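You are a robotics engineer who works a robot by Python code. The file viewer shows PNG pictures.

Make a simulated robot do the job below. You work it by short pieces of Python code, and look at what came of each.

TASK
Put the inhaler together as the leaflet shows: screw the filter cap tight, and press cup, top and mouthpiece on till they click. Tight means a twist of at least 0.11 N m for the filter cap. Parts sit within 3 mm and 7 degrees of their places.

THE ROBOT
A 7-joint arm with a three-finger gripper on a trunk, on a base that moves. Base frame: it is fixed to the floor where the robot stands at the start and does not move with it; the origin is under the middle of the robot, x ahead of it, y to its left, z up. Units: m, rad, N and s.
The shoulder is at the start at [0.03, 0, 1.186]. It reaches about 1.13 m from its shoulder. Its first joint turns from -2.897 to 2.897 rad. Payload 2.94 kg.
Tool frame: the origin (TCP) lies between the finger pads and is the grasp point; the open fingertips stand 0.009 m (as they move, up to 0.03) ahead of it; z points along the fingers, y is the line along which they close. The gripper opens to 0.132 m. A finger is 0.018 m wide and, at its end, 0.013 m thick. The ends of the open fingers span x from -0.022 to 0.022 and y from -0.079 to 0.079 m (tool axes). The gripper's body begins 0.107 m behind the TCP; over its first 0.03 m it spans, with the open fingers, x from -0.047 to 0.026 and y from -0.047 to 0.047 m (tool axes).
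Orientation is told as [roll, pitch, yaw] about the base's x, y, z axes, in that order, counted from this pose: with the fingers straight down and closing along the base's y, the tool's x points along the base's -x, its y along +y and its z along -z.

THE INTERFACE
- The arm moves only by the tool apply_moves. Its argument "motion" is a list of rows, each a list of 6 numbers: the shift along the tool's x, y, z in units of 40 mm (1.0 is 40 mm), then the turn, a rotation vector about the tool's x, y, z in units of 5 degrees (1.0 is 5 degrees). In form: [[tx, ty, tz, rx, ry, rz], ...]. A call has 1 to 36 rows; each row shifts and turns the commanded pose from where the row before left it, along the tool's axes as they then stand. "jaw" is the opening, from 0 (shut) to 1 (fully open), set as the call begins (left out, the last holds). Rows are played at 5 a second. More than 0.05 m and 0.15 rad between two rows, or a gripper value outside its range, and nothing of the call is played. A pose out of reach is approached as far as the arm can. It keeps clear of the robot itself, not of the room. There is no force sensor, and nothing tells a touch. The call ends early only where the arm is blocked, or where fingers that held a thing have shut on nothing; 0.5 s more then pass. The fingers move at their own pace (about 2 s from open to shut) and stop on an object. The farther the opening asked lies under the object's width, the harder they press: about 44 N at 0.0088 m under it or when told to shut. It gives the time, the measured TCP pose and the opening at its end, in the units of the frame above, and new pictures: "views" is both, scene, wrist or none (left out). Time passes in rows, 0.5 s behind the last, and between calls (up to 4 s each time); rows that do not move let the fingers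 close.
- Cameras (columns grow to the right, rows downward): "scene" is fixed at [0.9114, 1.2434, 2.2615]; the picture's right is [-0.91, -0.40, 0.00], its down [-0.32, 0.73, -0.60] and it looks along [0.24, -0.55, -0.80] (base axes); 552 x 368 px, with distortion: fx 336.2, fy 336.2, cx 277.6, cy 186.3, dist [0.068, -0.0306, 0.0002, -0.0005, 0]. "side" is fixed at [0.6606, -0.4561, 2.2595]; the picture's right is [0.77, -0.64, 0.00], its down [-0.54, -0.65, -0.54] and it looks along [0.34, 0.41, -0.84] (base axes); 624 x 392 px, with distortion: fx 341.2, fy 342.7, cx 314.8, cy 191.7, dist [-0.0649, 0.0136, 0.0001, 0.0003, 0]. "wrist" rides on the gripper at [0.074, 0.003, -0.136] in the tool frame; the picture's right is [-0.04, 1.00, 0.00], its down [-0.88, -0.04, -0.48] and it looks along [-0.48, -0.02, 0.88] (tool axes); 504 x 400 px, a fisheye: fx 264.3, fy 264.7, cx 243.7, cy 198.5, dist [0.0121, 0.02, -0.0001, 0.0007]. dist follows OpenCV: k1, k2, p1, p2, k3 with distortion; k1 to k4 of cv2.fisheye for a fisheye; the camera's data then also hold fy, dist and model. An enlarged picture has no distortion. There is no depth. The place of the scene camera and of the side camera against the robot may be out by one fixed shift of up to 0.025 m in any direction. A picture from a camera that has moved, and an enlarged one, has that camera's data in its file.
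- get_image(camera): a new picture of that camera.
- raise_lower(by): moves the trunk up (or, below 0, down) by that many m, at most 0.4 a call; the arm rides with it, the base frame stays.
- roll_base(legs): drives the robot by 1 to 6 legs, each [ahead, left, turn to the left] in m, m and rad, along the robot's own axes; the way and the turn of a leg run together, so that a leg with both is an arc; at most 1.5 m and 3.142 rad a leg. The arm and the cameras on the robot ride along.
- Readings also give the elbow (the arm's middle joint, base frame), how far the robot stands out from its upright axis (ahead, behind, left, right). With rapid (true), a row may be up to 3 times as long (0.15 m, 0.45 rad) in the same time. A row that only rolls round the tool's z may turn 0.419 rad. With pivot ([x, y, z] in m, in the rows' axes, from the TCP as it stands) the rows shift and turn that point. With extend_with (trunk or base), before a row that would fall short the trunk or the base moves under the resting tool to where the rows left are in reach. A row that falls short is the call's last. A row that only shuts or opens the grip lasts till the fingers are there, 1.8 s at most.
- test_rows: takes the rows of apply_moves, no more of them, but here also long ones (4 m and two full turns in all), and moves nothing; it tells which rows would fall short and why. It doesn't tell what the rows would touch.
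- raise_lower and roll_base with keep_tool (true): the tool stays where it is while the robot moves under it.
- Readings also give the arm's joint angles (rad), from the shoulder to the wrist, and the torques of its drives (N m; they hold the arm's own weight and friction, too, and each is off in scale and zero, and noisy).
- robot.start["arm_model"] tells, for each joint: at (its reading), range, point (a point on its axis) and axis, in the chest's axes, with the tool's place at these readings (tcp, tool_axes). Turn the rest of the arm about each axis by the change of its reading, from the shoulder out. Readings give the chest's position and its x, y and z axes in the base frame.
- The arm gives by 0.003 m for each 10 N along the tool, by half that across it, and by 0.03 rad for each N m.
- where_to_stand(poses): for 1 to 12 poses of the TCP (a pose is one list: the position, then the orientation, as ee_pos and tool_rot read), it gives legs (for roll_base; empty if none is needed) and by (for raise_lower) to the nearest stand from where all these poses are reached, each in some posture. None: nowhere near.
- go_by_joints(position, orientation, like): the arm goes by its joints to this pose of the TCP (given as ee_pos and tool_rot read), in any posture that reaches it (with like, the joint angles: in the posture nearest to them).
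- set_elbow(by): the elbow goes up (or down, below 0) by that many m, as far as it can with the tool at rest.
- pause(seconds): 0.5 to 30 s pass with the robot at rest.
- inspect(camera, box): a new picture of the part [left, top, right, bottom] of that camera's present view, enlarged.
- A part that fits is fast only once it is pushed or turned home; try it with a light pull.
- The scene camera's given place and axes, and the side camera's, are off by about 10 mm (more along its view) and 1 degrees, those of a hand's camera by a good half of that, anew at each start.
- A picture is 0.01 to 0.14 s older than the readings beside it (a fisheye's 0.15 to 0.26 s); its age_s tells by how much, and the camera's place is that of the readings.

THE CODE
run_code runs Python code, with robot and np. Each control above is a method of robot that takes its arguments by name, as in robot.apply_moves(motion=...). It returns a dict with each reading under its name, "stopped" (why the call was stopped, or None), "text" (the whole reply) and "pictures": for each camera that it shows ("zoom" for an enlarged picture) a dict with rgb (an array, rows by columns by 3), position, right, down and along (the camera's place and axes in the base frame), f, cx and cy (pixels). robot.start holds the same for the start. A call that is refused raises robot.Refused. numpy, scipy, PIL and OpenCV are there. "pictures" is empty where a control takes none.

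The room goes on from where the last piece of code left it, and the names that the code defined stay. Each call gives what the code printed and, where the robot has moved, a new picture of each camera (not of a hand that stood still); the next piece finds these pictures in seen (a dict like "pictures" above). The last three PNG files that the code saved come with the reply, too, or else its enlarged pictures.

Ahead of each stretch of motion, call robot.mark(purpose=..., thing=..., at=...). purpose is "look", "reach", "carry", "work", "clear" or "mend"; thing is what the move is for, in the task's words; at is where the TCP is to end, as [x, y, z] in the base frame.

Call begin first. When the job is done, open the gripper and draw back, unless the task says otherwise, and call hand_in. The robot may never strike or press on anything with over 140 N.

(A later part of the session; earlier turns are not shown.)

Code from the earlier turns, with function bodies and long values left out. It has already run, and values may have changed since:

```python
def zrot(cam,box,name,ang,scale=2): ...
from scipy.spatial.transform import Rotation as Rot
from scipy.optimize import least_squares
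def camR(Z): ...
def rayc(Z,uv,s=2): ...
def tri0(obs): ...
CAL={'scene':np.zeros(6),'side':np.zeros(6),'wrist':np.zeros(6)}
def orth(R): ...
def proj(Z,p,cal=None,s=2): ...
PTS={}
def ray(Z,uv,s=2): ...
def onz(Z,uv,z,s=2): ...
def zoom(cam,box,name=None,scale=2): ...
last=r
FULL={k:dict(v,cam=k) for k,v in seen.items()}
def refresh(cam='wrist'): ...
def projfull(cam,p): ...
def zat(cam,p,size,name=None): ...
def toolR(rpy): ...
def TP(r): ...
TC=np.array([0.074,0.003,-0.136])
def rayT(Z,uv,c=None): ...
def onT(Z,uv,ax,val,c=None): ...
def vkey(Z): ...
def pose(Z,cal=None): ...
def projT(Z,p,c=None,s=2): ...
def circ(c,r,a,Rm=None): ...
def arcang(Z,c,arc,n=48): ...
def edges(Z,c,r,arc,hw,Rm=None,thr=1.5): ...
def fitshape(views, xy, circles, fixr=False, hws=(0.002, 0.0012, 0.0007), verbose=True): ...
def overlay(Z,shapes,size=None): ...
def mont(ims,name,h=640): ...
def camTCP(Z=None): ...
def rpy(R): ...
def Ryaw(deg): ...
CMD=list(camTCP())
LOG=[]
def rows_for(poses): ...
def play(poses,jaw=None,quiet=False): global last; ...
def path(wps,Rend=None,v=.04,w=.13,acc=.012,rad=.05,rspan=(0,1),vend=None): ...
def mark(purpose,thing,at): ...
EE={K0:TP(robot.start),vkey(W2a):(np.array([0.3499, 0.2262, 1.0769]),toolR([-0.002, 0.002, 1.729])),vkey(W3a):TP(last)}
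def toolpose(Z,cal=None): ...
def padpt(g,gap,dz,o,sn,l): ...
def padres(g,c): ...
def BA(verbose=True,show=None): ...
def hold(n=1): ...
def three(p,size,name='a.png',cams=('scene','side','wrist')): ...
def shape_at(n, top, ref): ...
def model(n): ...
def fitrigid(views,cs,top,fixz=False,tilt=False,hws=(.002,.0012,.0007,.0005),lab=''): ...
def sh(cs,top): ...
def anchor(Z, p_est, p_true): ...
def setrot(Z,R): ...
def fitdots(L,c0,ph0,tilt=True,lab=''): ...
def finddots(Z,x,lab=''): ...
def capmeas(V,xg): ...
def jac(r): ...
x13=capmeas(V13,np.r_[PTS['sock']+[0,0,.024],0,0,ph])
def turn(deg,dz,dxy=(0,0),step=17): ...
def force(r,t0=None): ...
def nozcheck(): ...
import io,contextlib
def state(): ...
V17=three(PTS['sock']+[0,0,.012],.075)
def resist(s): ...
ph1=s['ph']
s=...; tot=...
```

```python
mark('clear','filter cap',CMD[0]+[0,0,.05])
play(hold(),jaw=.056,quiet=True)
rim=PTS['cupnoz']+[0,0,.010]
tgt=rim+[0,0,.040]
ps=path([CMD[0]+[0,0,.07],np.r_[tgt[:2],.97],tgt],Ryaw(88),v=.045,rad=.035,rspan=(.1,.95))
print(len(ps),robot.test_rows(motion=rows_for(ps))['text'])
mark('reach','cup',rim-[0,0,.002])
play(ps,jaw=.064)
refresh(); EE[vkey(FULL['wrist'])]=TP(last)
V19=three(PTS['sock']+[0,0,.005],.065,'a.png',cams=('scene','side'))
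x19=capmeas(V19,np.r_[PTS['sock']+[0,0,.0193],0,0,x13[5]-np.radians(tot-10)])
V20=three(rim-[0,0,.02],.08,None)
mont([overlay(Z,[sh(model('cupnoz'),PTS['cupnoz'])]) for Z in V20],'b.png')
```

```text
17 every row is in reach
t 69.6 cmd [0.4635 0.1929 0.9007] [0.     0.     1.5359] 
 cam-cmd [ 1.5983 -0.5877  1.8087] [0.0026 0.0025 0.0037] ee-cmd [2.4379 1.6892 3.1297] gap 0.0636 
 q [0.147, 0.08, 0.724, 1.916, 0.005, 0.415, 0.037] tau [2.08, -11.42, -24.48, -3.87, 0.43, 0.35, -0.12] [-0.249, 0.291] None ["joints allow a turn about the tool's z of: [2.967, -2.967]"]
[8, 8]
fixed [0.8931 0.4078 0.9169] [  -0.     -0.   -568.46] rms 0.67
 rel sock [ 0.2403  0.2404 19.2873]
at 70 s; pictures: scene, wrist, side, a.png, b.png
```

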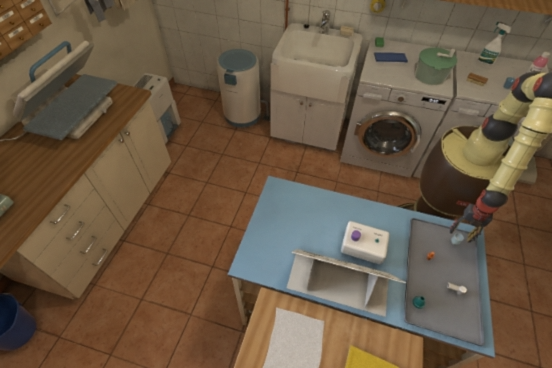

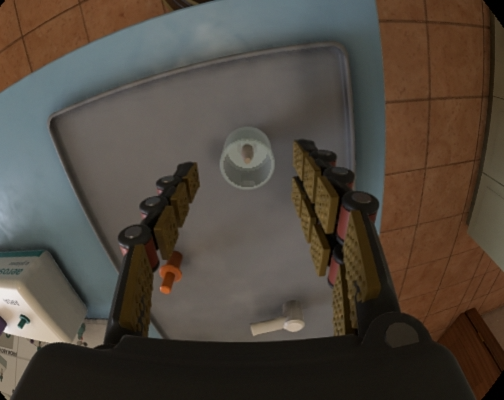

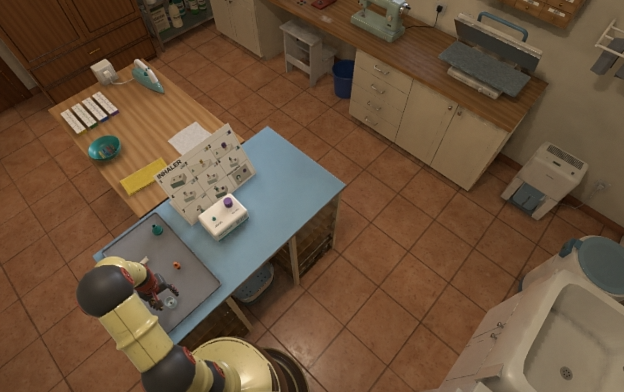

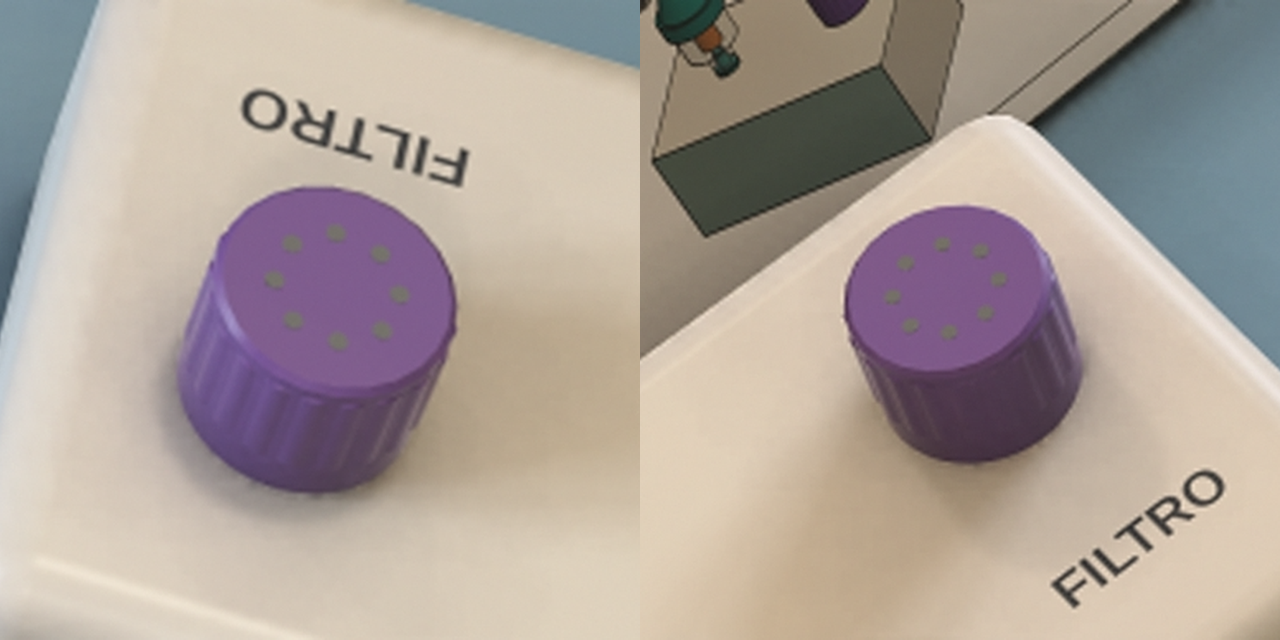

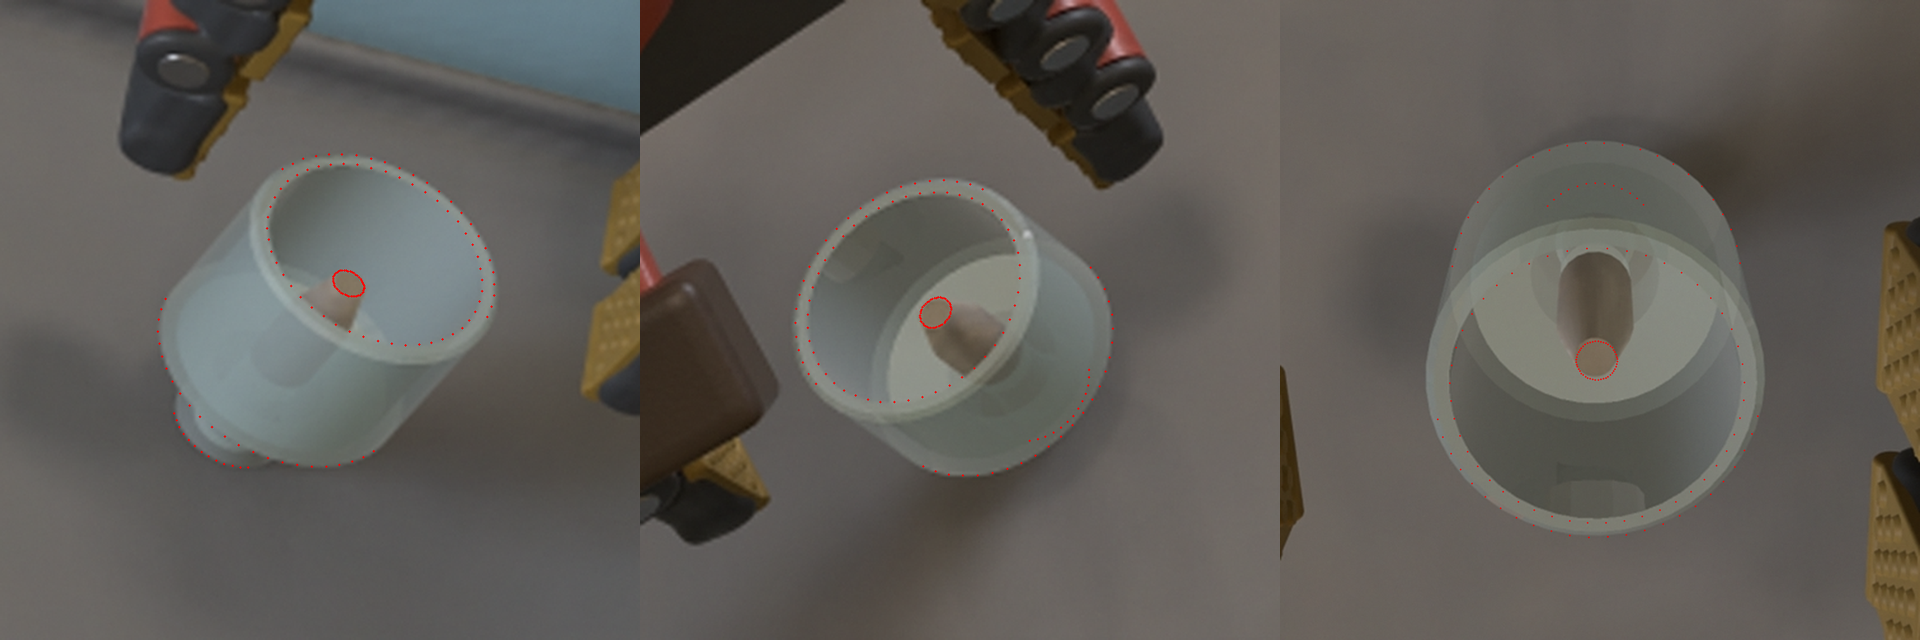

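```python
def Rbest(Z):
    Rs=[camTCP(Z)[1],EE[vkey(Z)][1],CMD[1]]; return Rot.from_matrix(np.array(Rs)).mean().as_matrix()
def prior(Z):
    k=vkey(Z); EE[k]=TP(last); R=Rbest(Z); p=(camTCP(Z)[0]+EE[k][0])/2; setrot(Z,R); CAL[k][:3]=p+R@TC-Z['position']
prior(V20[2])
mc=model('cupnoz')
cw=fitrigid(V20[2:],[mc[0],mc[2],mc[3]],PTS['cupnoz'],True,lab='cup w'); anchor(V20[2],cw,PTS['cupnoz'])
p,R=toolpose(V20[2]); print('tool',p,'in tool',R.T@(PTS['cupnoz']-p)*1000)
z=PTS['cupnoz'][2]
S=fitshape(V20,PTS['cupnoz'][:2],[(z,.0025,'all'),(z+.009,.020,[(80,130),(230,280)]),(z+.010,.0173,'all'),(z-.0275,.020,'near')],hws=(.0007,.0005,.0004))
mc=[(c[0]-z,)+tuple(c[1:]) for c in S[1]]
mont([overlay(Z,[S]) for Z in V20],'b.png')
```

```text
cup w top [0.4642 0.1937 0.8507] tilt deg [0. 0.] med 0.06 n 117
tool [0.4648 0.1927 0.9031] in tool [-0.1712  1.2543 52.4714]
xy [0.4633 0.1929] z,r [(0.8506, 0.0025), (0.8592, 0.02), (0.8607, 0.0171), (0.8236, 0.0199)] med 0.07
at 70 s; pictures: b.png
```

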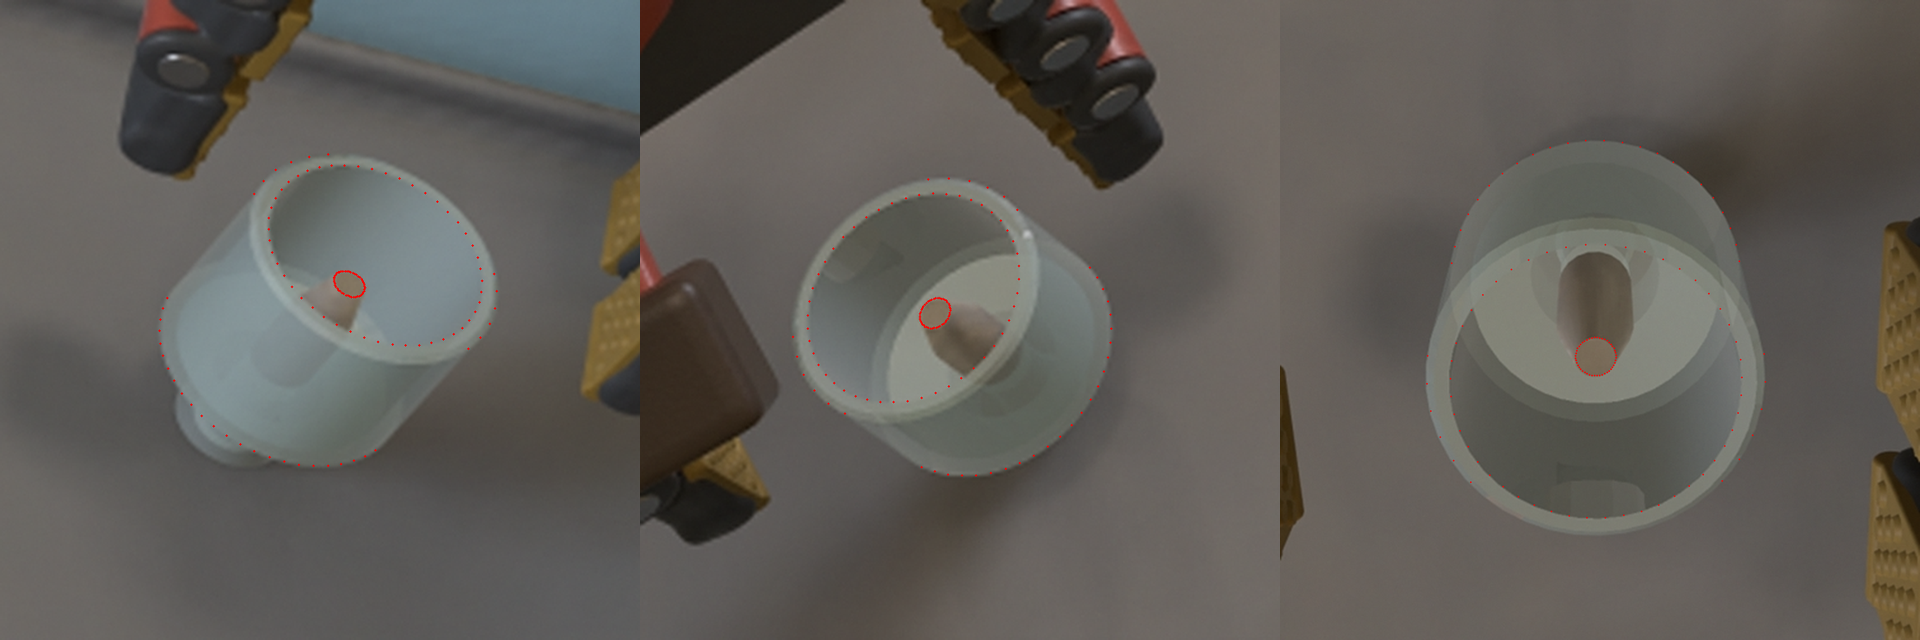

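```python
d=np.array([-.001,.0008,-.0425])
play(path([CMD[0]+d],v=.015,acc=.008),jaw=.052,quiet=True)
refresh(); Z=zat('wrist',rim-[0,0,.02],.08); prior(Z)
cw=fitrigid([Z],[mc[2],mc[3]],PTS['cupnoz'],True,lab='cup w'); anchor(Z,cw,PTS['cupnoz'])
p,R=toolpose(Z); e=R.T@(PTS['cupnoz']-p)*1000; print('tool',p,'in tool',e)
overlay(Z,[sh(mc,PTS['cupnoz'])]).save('a.png')
if np.linalg.norm(e[:2])<1.6:
    play(hold(),jaw=.030)
    refresh(); W21=zat('wrist',rim-[0,0,.02],.08,'b.png')
```

```text
cup w top [0.4637 0.1927 0.8507] tilt deg [ 0. -0.] med 0.1 n 70
tool [0.4641 0.1934 0.8601] in tool [0.4977 0.6009 9.4632]
t 72.1 cmd [0.4625 0.1937 0.8582] [0.     0.     1.5359] 
 cam-cmd [ 2.0875 -0.6089  1.448 ] [-0.0011 -0.0005  0.0013] ee-cmd [ 1.2379 -0.8108  2.2297] gap 0.0389 
 q [0.143, 0.161, 0.771, 1.874, 0.003, 0.333, 0.044] tau [1.51, -11.59, -24.28, -2.92, 0.24, 0.44, -0.11] [-0.249, 0.291] None ["joints allow a turn about the tool's z of: [2.967, -2.967]"]
at 72 s; pictures: scene, wrist, side, a.png, b.png
```

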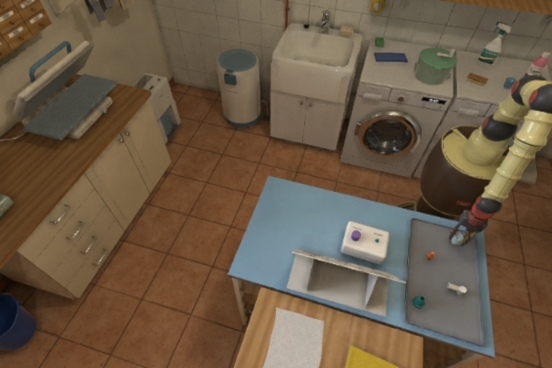

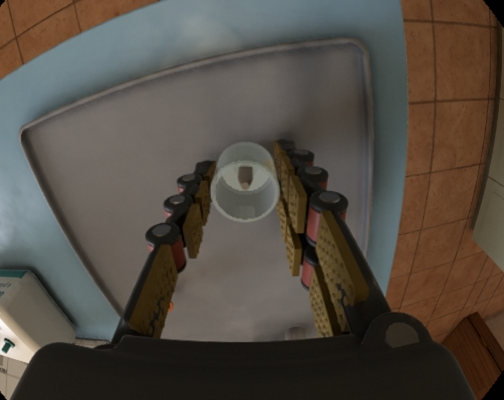

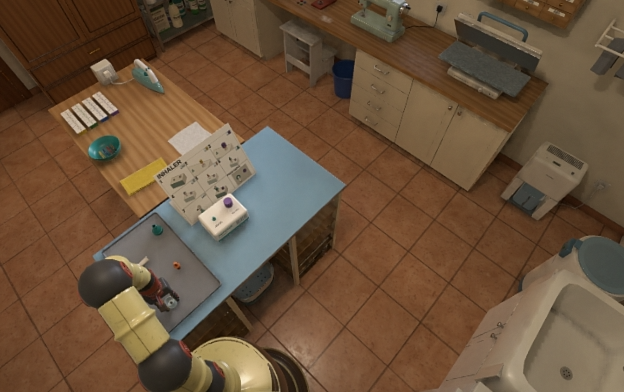

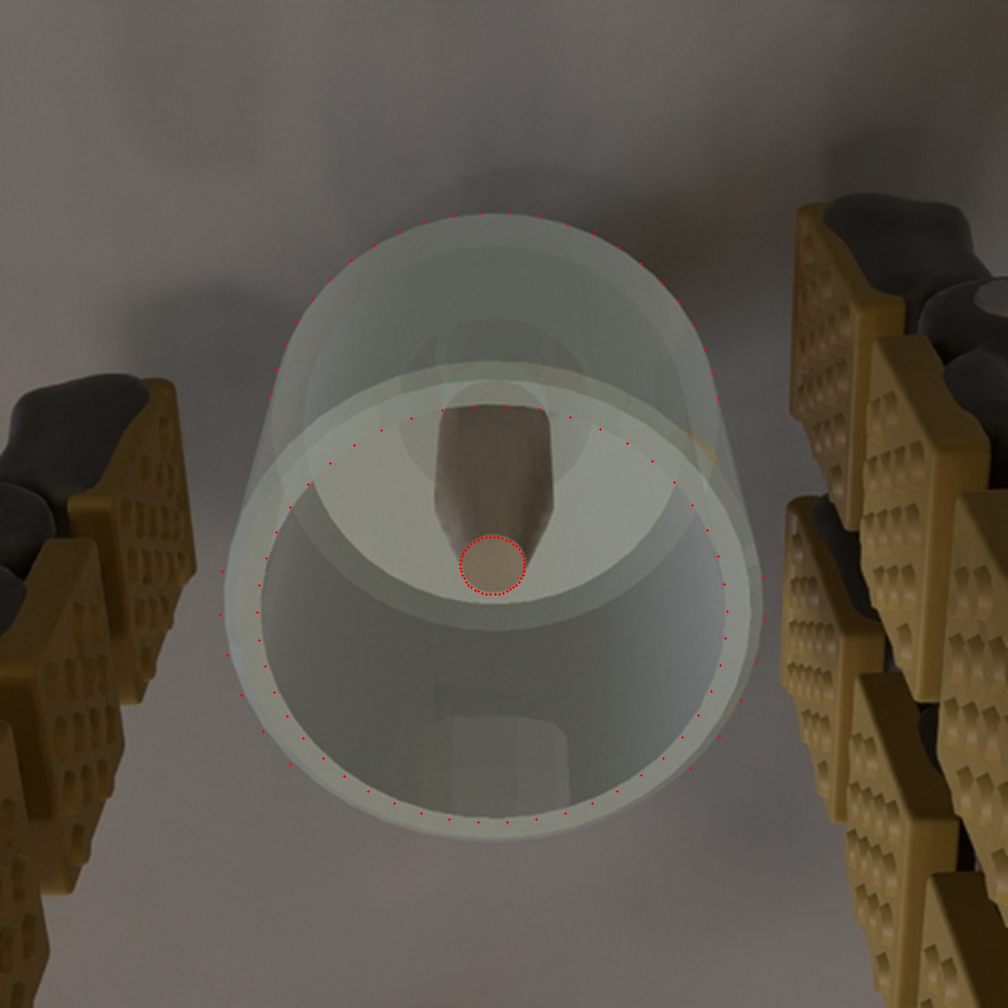

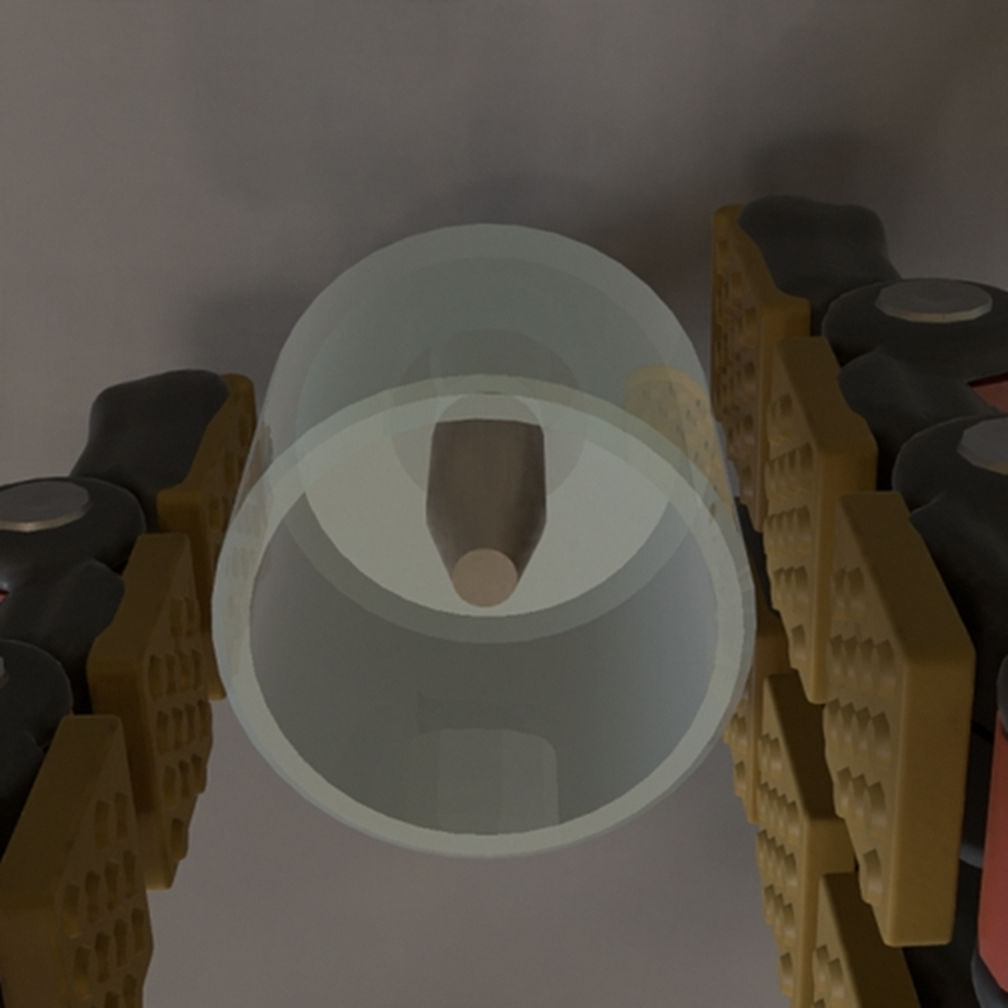

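```python
tgt=PTS['noz']+[0,-.0025,.0675]
ps=path([np.r_[CMD[0][:2],.975],np.r_[tgt[:2],1.005],tgt],Ryaw(85),v=.042)
print(len(ps),robot.test_rows(motion=rows_for(ps))['text'])
mark('carry','cup',PTS['noz']+[0,0,.05])
play(ps)
refresh(); V22=three(PTS['noz']+[0,0,.03],.10,None); prior(V22[2])
mn=model('noz'); g0=PTS['noz']+[0,0,.0585]
for Z,f in zip(V22,'abc'): overlay(Z,[sh(mn,PTS['noz']),sh(mc,g0)]).save(f+'.png')
```

```text
16 every row is in reach
t 76.4 cmd [0.7997 0.3827 0.9687] [0.     0.     1.4835] 
 cam-cmd [1.1025 0.3372 2.971 ] [0.0007 0.0035 0.0078] ee-cmd [ 0.9133 -0.3834  2.0513] gap 0.0389 
 q [0.658, 0.579, 0.412, 1.229, 0.007, 0.916, -0.424] tau [1.42, -21.89, -33.05, -7.16, 0.57, 0.35, -0.01] [-0.249, 0.291] None ["joints allow a turn about the tool's z of: [3.316, -2.443]"]
at 76 s; pictures: scene, wrist, side, a.png, b.png, c.png
```

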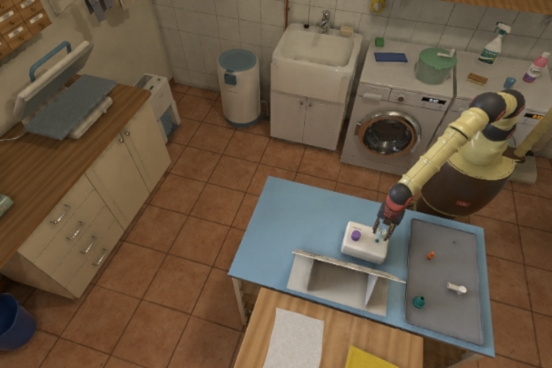

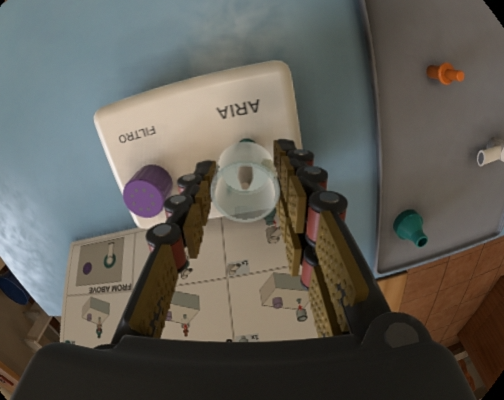

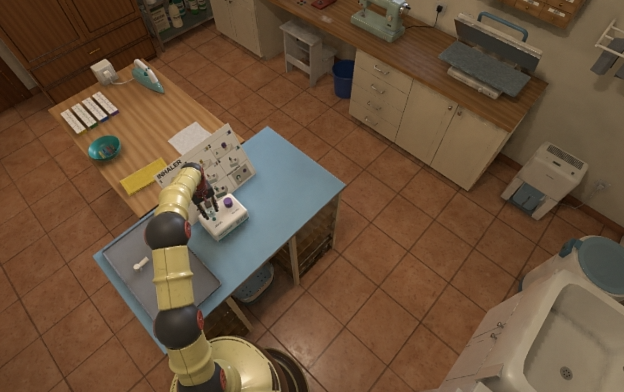

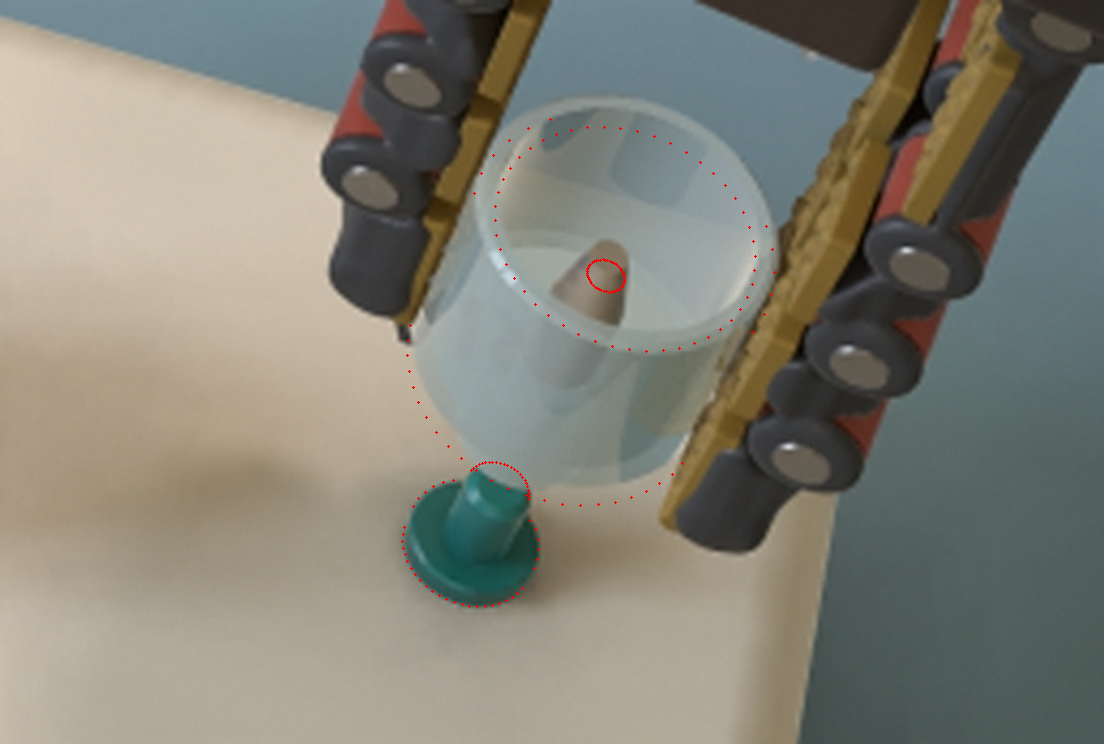

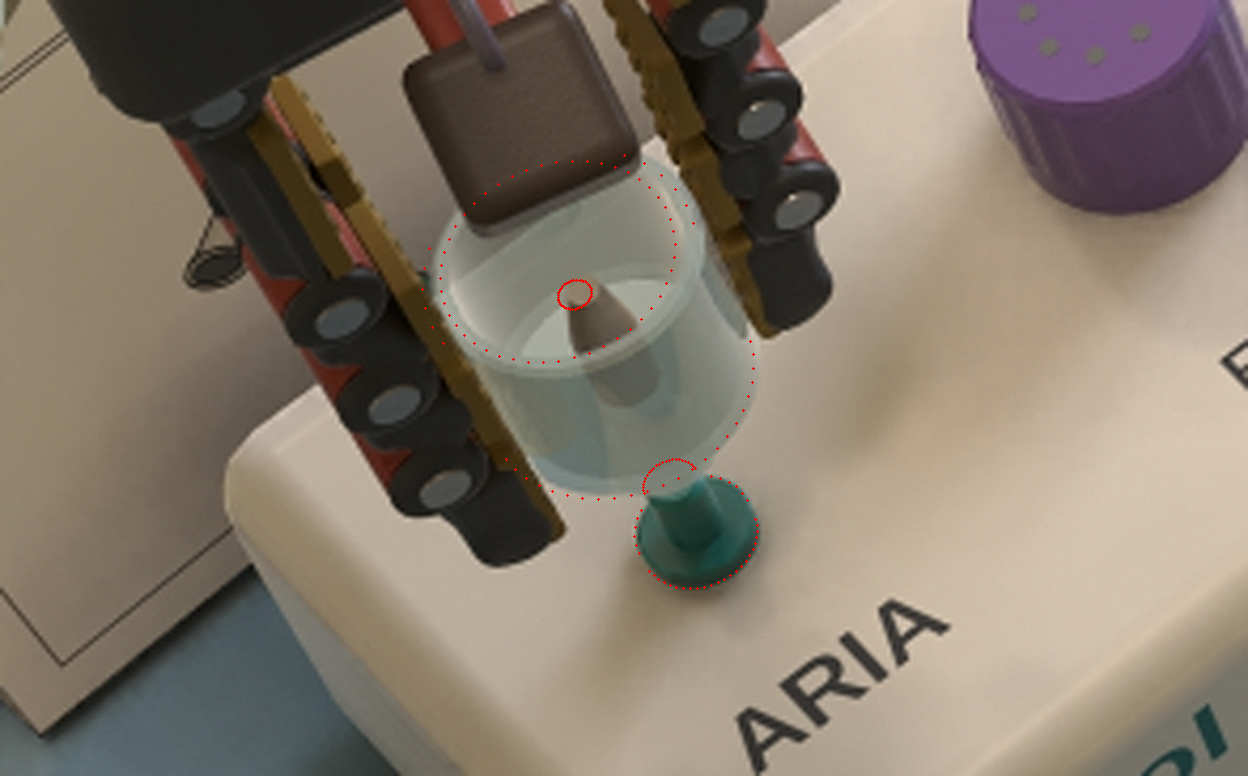

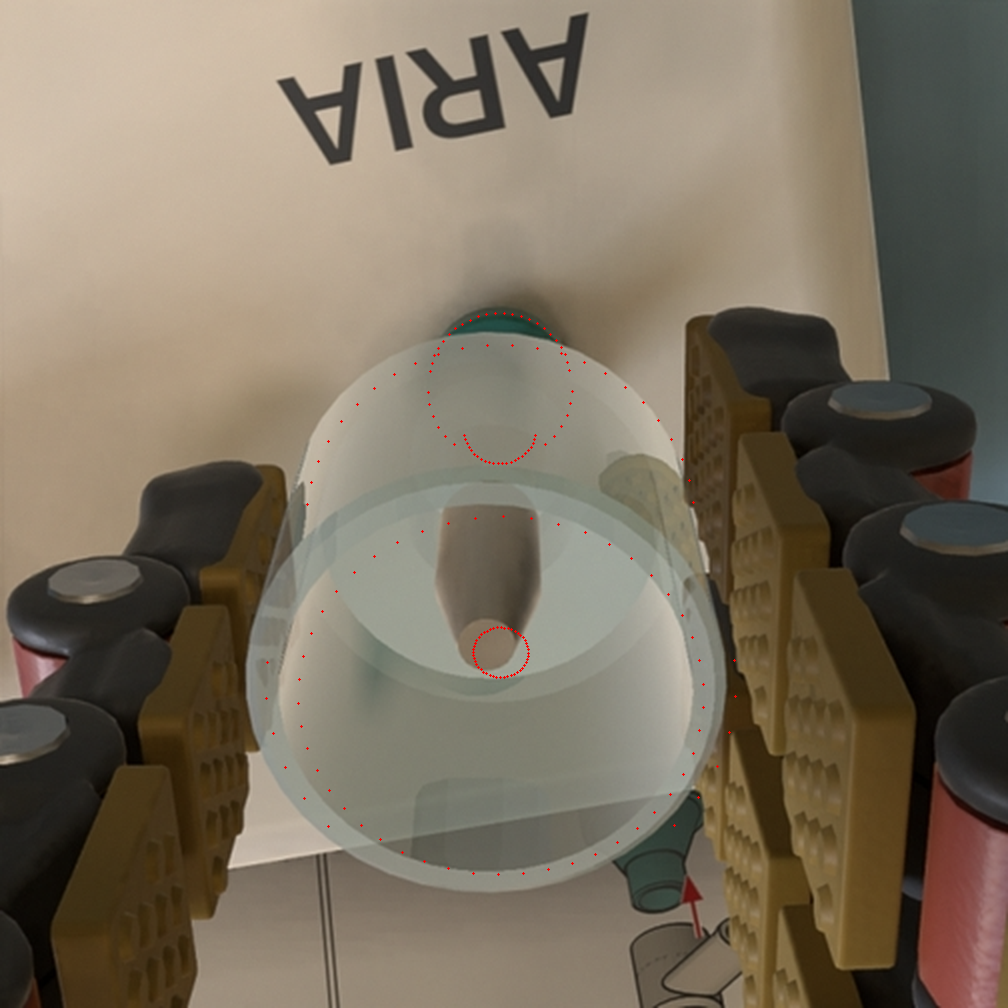

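```python
def tri(obs):
    A=np.zeros((3,3));b=np.zeros(3)
    for Z,uv in obs:
        o,d=ray(Z,uv); M=np.eye(3)-np.outer(d,d);A+=M;b+=M@o
    return np.linalg.solve(A,b)
CAP=x19.copy()
def locate(use=('cap','grn','org'),extra=[]):
    Z0=FULL['wrist']; prior(Z0); k=vkey(Z0); L=list(extra)
    with contextlib.redirect_stdout(io.StringIO()):
        if 'cap' in use:
            Z=zat('wrist',CAP[:3],.05); U=finddots(Z,CAP)
            if len(U)==8: L.append((Z,CAP[:3],proj(Z,np.mean([onz(Z,u,CAP[2]) for u in U],0))))
        for n,sz in (('grn',.09),('org',.08)):
            if n in use:
                Z=zat('wrist',PTS[n]-[0,0,.02],sz); q=fitrigid([Z],model(n),PTS[n],True,hws=(.003,.002,.001,.0006)); L.append((Z,PTS[n]-[0,0,.02],proj(Z,q-[0,0,.02])))
    n0=CAL[k].copy()
    def f(n):
        cal=dict(CAL); cal[k]=n
        return np.concatenate([(n-n0)/np.r_[[.0012]*3,[.0018]*3]]+[(proj(Z,P,cal)-uv)/2/Z['f']*((P-Z['position'])@Z['along'])/.0003 for Z,P,uv in L])
    S=least_squares(f,n0,x_scale=.001); CAL[k]=S.x; p,R=toolpose(Z0); print('locate',len(L),'res',S.fun.round(1),'\n tool-cmd',(p-CMD[0])*1000,rpy(R)); return p,R
p,R=locate()
nw=fitrigid(V22[2:],[(mn[2][0],mn[2][1],[(-45,45)])],PTS['noz'],True,hws=(.001,.0005),lab='noz w'); print((nw-PTS['noz'])*1000)
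c0=tri([(V22[0],(611,255)),(V22[1],(584,286))])
cf=fitrigid(V22[:2],[mc[0],(mc[1][0],mc[1][1],[(120,240)],['scene']),mc[3]],c0,hws=(.0008,.0006,.0005),lab='cup fixed'); print((c0-PTS['noz'])*1000,(cf-PTS['noz'])*1000)
cw=fitrigid(V22[2:],[mc[0],mc[2],mc[3]],onz(V22[2],(487,644),cf[2]),True,tilt=True,hws=(.0008,.0006,.0004),lab='cup w'); print((cw-PTS['noz'])*1000,R.T@(cw-p)*1000)
mont([overlay(Z,[sh(mn,PTS['noz']),sh(mc,cf)]) for Z in V22],'a.png')
```

```text
locate 3 res [-0.2  0.5 -0.   0.2 -0.4  1.2 -0.3  0.4  0.7 -0.8 -0.3  0.5] 
 tool-cmd [0.7427 0.6193 2.4872] [ 0.0015 -0.0016  1.4904]
noz w top [0.8003 0.3852 0.9012] tilt deg [0. 0.] med 0.19 n 11
[ 0.6189  0.0272 -0.    ]
cup fixed top [0.8003 0.3836 0.9622] tilt deg [-0.  0.] med 0.11 n 133
[ 0.9795 -1.492  61.5332] [ 0.6598 -1.5671 60.9758]
cup w top [0.8005 0.3836 0.9622] tilt deg [0.1 0.2] med 0.03 n 116
[ 0.7769 -1.5678 60.9758] [-0.3007 -0.0225  9.0119]
at 76 s; pictures: a.png
```

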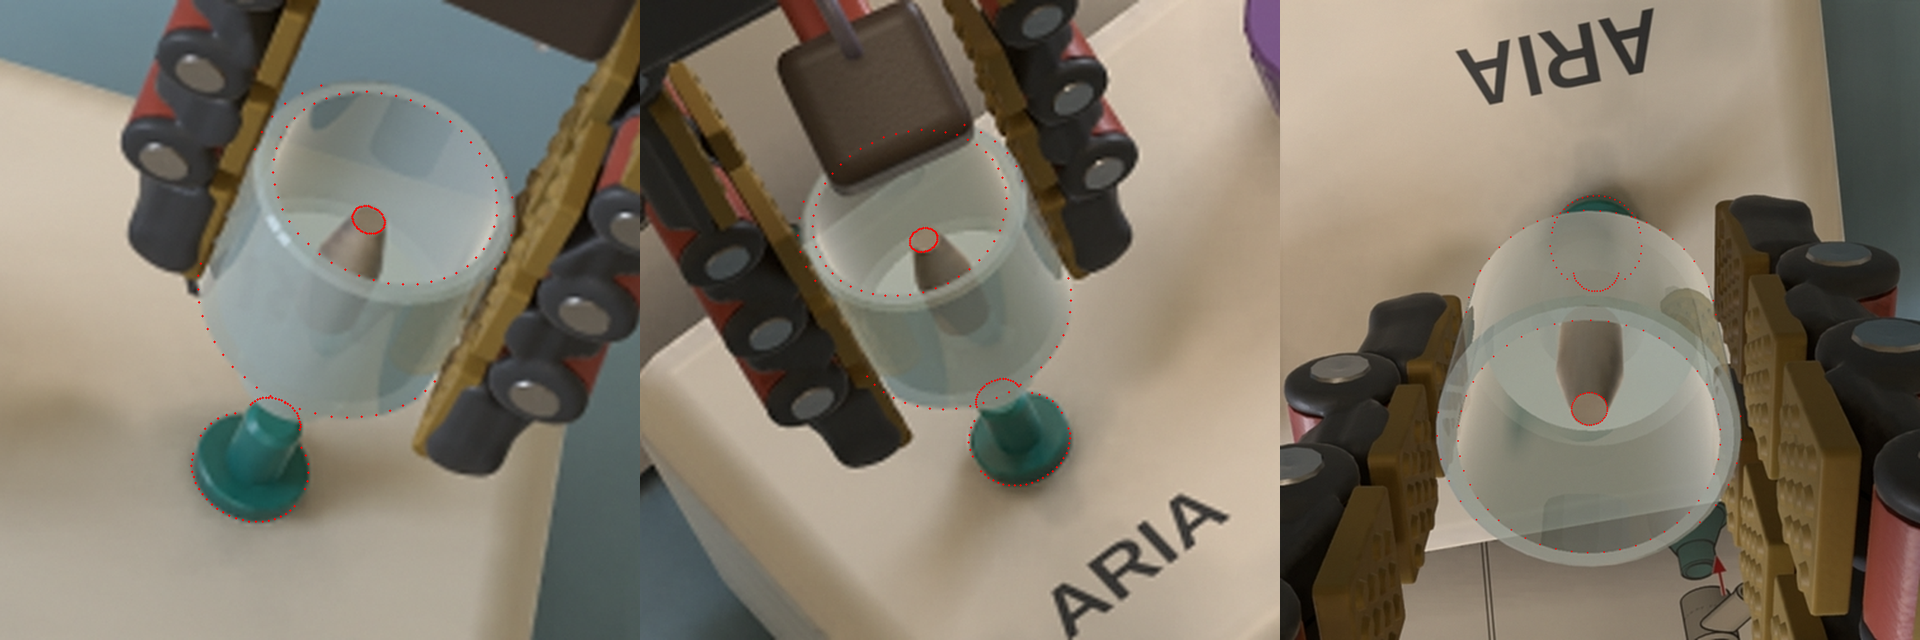

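```python
d=np.array([-.0005,.0011,-.0105])
play(path([CMD[0]+d],v=.006,acc=.005))
def cupmeas(g,name='a.png'):
    refresh(); p,R=locate(); V=three(g-[0,0,.025],.09,None)
    g=p+R@HELD
    cw=fitrigid(V[2:],[mc[0],mc[2],mc[3]],g,False,tilt=True,hws=(.0012,.0008,.0006,.0004),lab='cup w'); print((cw-PTS['noz'])*1000,'in tool',R.T@(cw-p)*1000)
    cf=fitrigid(V[:2],[mc[0],(mc[1][0],mc[1][1],[(120,240)],['scene']),mc[3]],cw,hws=(.0012,.0008,.0006,.0005),lab='cup fixed'); print((cf-PTS['noz'])*1000)
    mont([overlay(Z,[sh(mn[2:],PTS['noz']),sh(mc,cf)]) for Z in V],name); return cf,V
HELD=np.array([-.0003,0,.009])
cf,V23=cupmeas(cf+d); TAU1=np.mean([l[4]['joint torques'] for l in LOG[-2:]],0)
```

```text
t 77.3 cmd [0.7992 0.3838 0.9582] [0.     0.     1.4835] 
 cam-cmd [2.8953 0.7862 1.9248] [0.0004 0.0066 0.0063] ee-cmd [2.2133 1.0166 1.2513] gap 0.0389 
 q [0.656, 0.595, 0.417, 1.222, 0.007, 0.902, -0.422] tau [1.53, -21.61, -32.81, -7.28, 0.32, 0.38, -0.02] [-0.249, 0.291] None ["joints allow a turn about the tool's z of: [3.316, -2.443]"]
locate 3 res [-0.8 -0.1  0.4  0.  -0.1  1.7 -0.3  0.5  0.8 -0.7 -0.3  0.3] 
 tool-cmd [1.3939 0.8383 2.0904] [ 0.0037 -0.0004  1.4908]
cup w top [0.8006 0.3849 0.9513] tilt deg [0.1 0.3] med 0.03 n 117
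[ 0.9434 -0.2849 50.0432] in tool [-0.2766 -0.0607  9.0471]
cup fixed top [0.8003 0.385  0.9512] tilt deg [-0.  0.] med 0.08 n 129
[ 0.6303 -0.1916 49.9633]
at 77 s; pictures: scene, wrist, side, a.png
```

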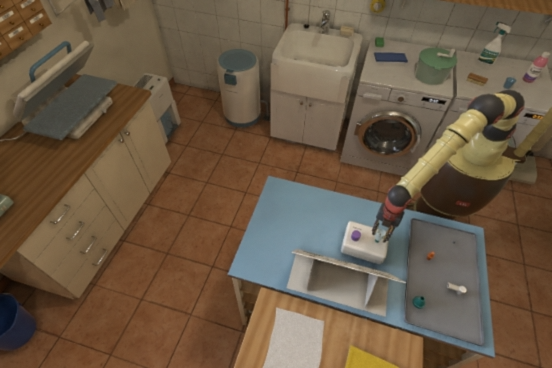

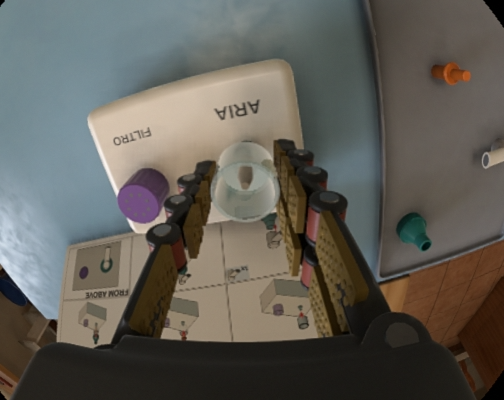

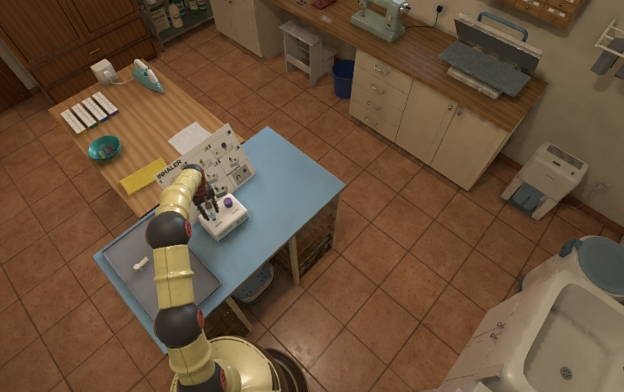

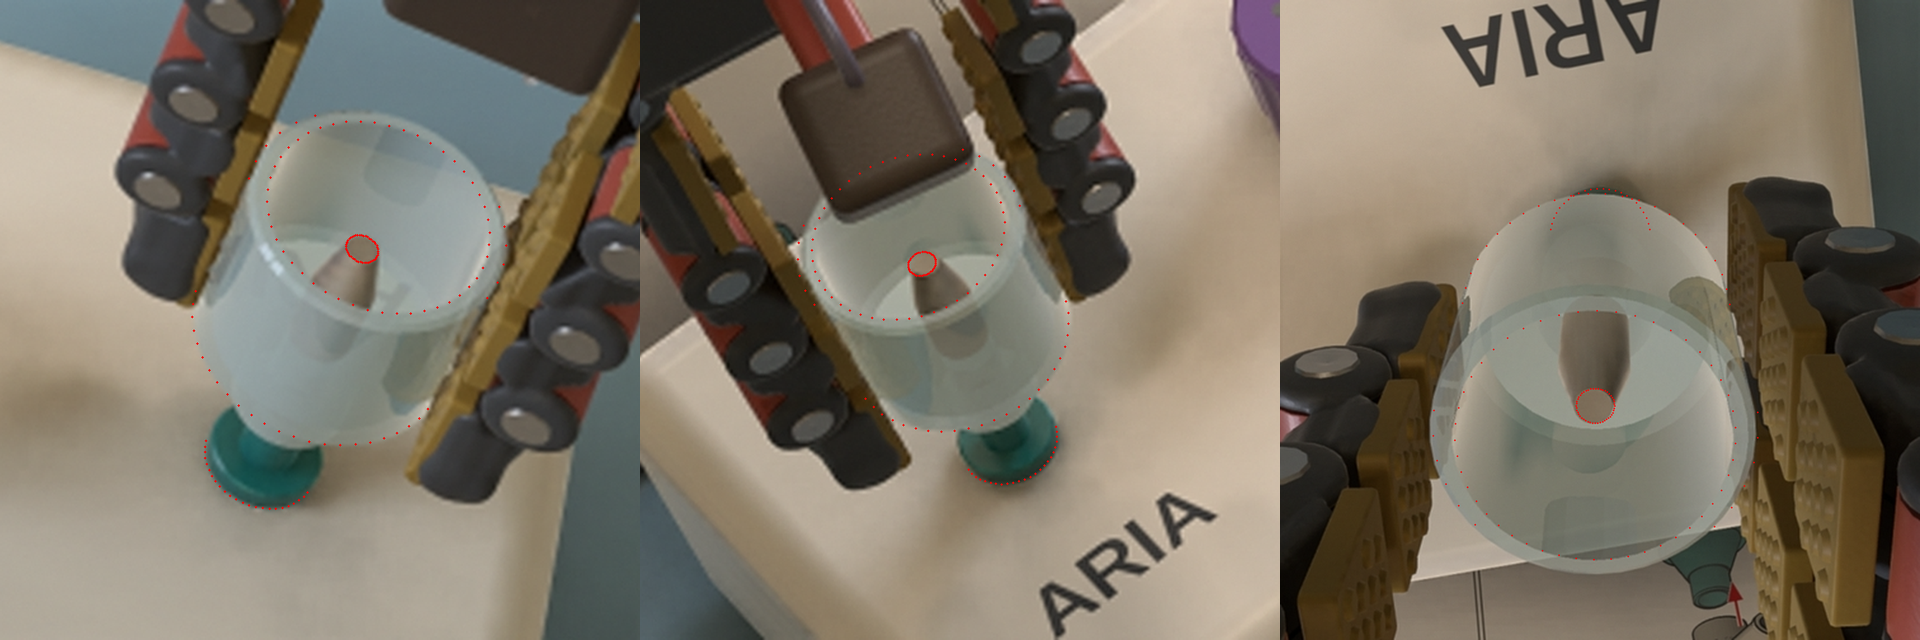

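```python
mark('work','cup',PTS['noz']+[0,0,.043])
d=np.array([-.0006,0,-.016])
play(path([CMD[0]+[d[0],d[1],-.002],CMD[0]+d],v=.004,acc=.003,rad=.001)); print(force(last,TAU1))
cf,V24=cupmeas(cf+d)
```

```text
t 78.7 cmd [0.7986 0.3838 0.9422] [0.     0.     1.4835] 
 cam-cmd [2.3552 0.6788 2.9947] [0.0007 0.0008 0.0012] ee-cmd [-0.0867  0.7166  3.9513] gap 0.0389 
 q [0.653, 0.606, 0.429, 1.223, 0.002, 0.874, -0.41] tau [1.95, -20.74, -30.89, -6.16, 0.54, 0.56, -0.07] [-0.249, 0.291] None ["joints allow a turn about the tool's z of: [3.316, -2.443]"]
(array([-0.5, -0.6, -1.9]), np.float64(-0.06))
locate 3 res [ 0.1  0.2  0.1  0.3 -0.3  0.7 -0.5  0.1  0.7 -0.7 -0.3  0.6] 
 tool-cmd [1.1896 1.0172 3.6061] [-0.0002 -0.0015  1.486 ]
cup w top [0.7998 0.3851 0.9369] tilt deg [0.1 0.1] med 0.02 n 112
[ 0.1475 -0.1041 35.6932] in tool [-0.269  -0.0322  8.9133]
cup fixed top [0.7992 0.3847 0.9366] tilt deg [ 0. -0.] med 0.12 n 136
[-0.5283 -0.4521 35.3996]
at 79 s; pictures: scene, wrist, side, a.png
```

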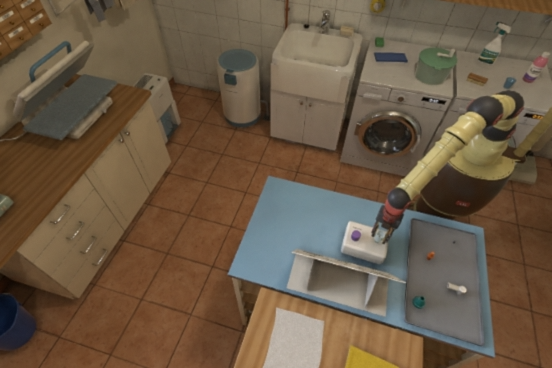

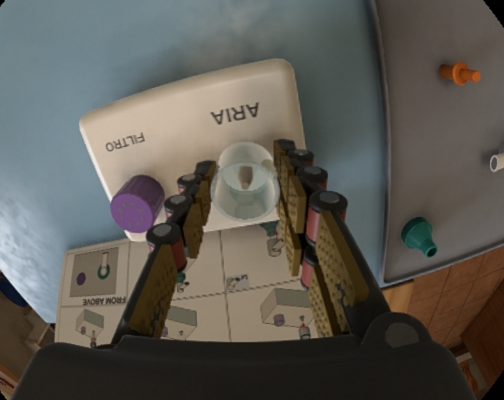

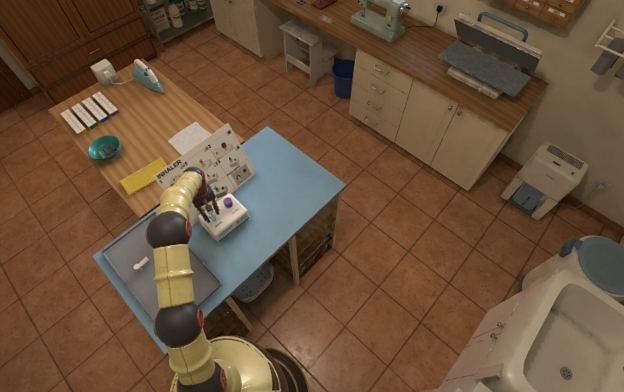

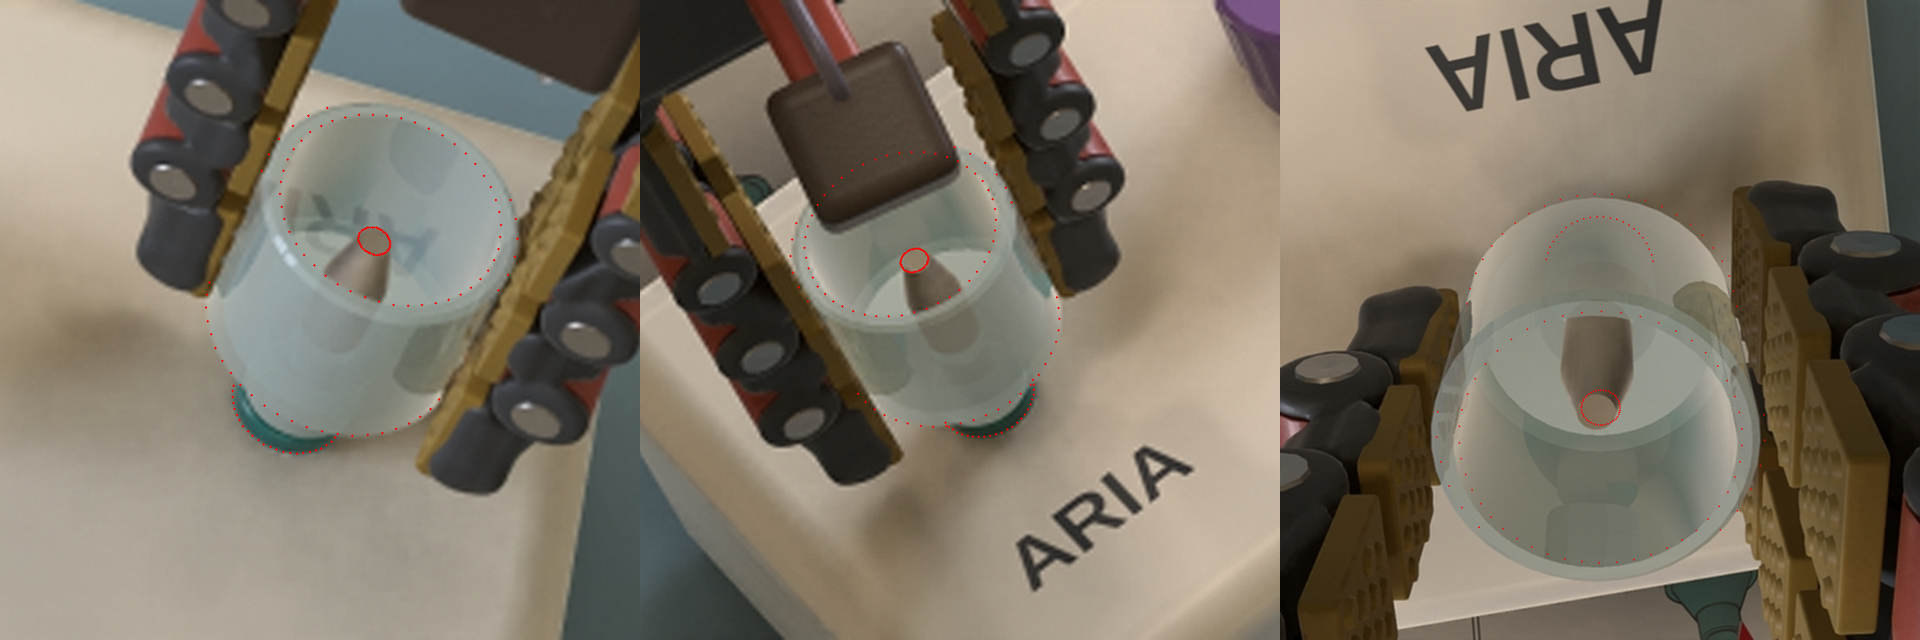

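```python
play(path([CMD[0]+[0,0,-.006]],v=.002,acc=.002)); print(force(last,TAU1))
cf,V24=cupmeas(cf)
```

```text
t 79.9 cmd [0.7986 0.3838 0.9362] [0.     0.     1.4835] 
 cam-cmd [2.1261 0.8814 7.8061] [-0.0021 -0.0012 -0.0002] ee-cmd [0.8133 1.5166 7.3513] gap 0.0389 
 q [0.651, 0.616, 0.426, 1.215, -0.003, 0.88, -0.405] tau [-0.01, -16.02, -24.84, -4.51, 1.27, -0.11, 0.0] [-0.249, 0.291] None ["joints allow a turn about the tool's z of: [3.316, -2.618]"]
(array([ -2.2,   3.1, -11.2]), np.float64(0.02))
locate 3 res [-0.1  0.   0.1  0.  -0.4  0.9 -0.5  0.3  0.7 -0.8 -0.2  0.6] 
 tool-cmd [1.2974 1.2442 7.6988] [-0.0024  0.0003  1.4855]
cup w top [0.8    0.3853 0.9349] tilt deg [-0.1 -0. ] med 0.04 n 110
[ 0.3226  0.1425 33.6475] in tool [-0.3102 -0.0775  9.0514]
cup fixed top [0.7996 0.3851 0.9355] tilt deg [0. 0.] med 0.11 n 137
[-0.0704 -0.1054 34.2275]
at 80 s; pictures: scene, wrist, side, a.png
```

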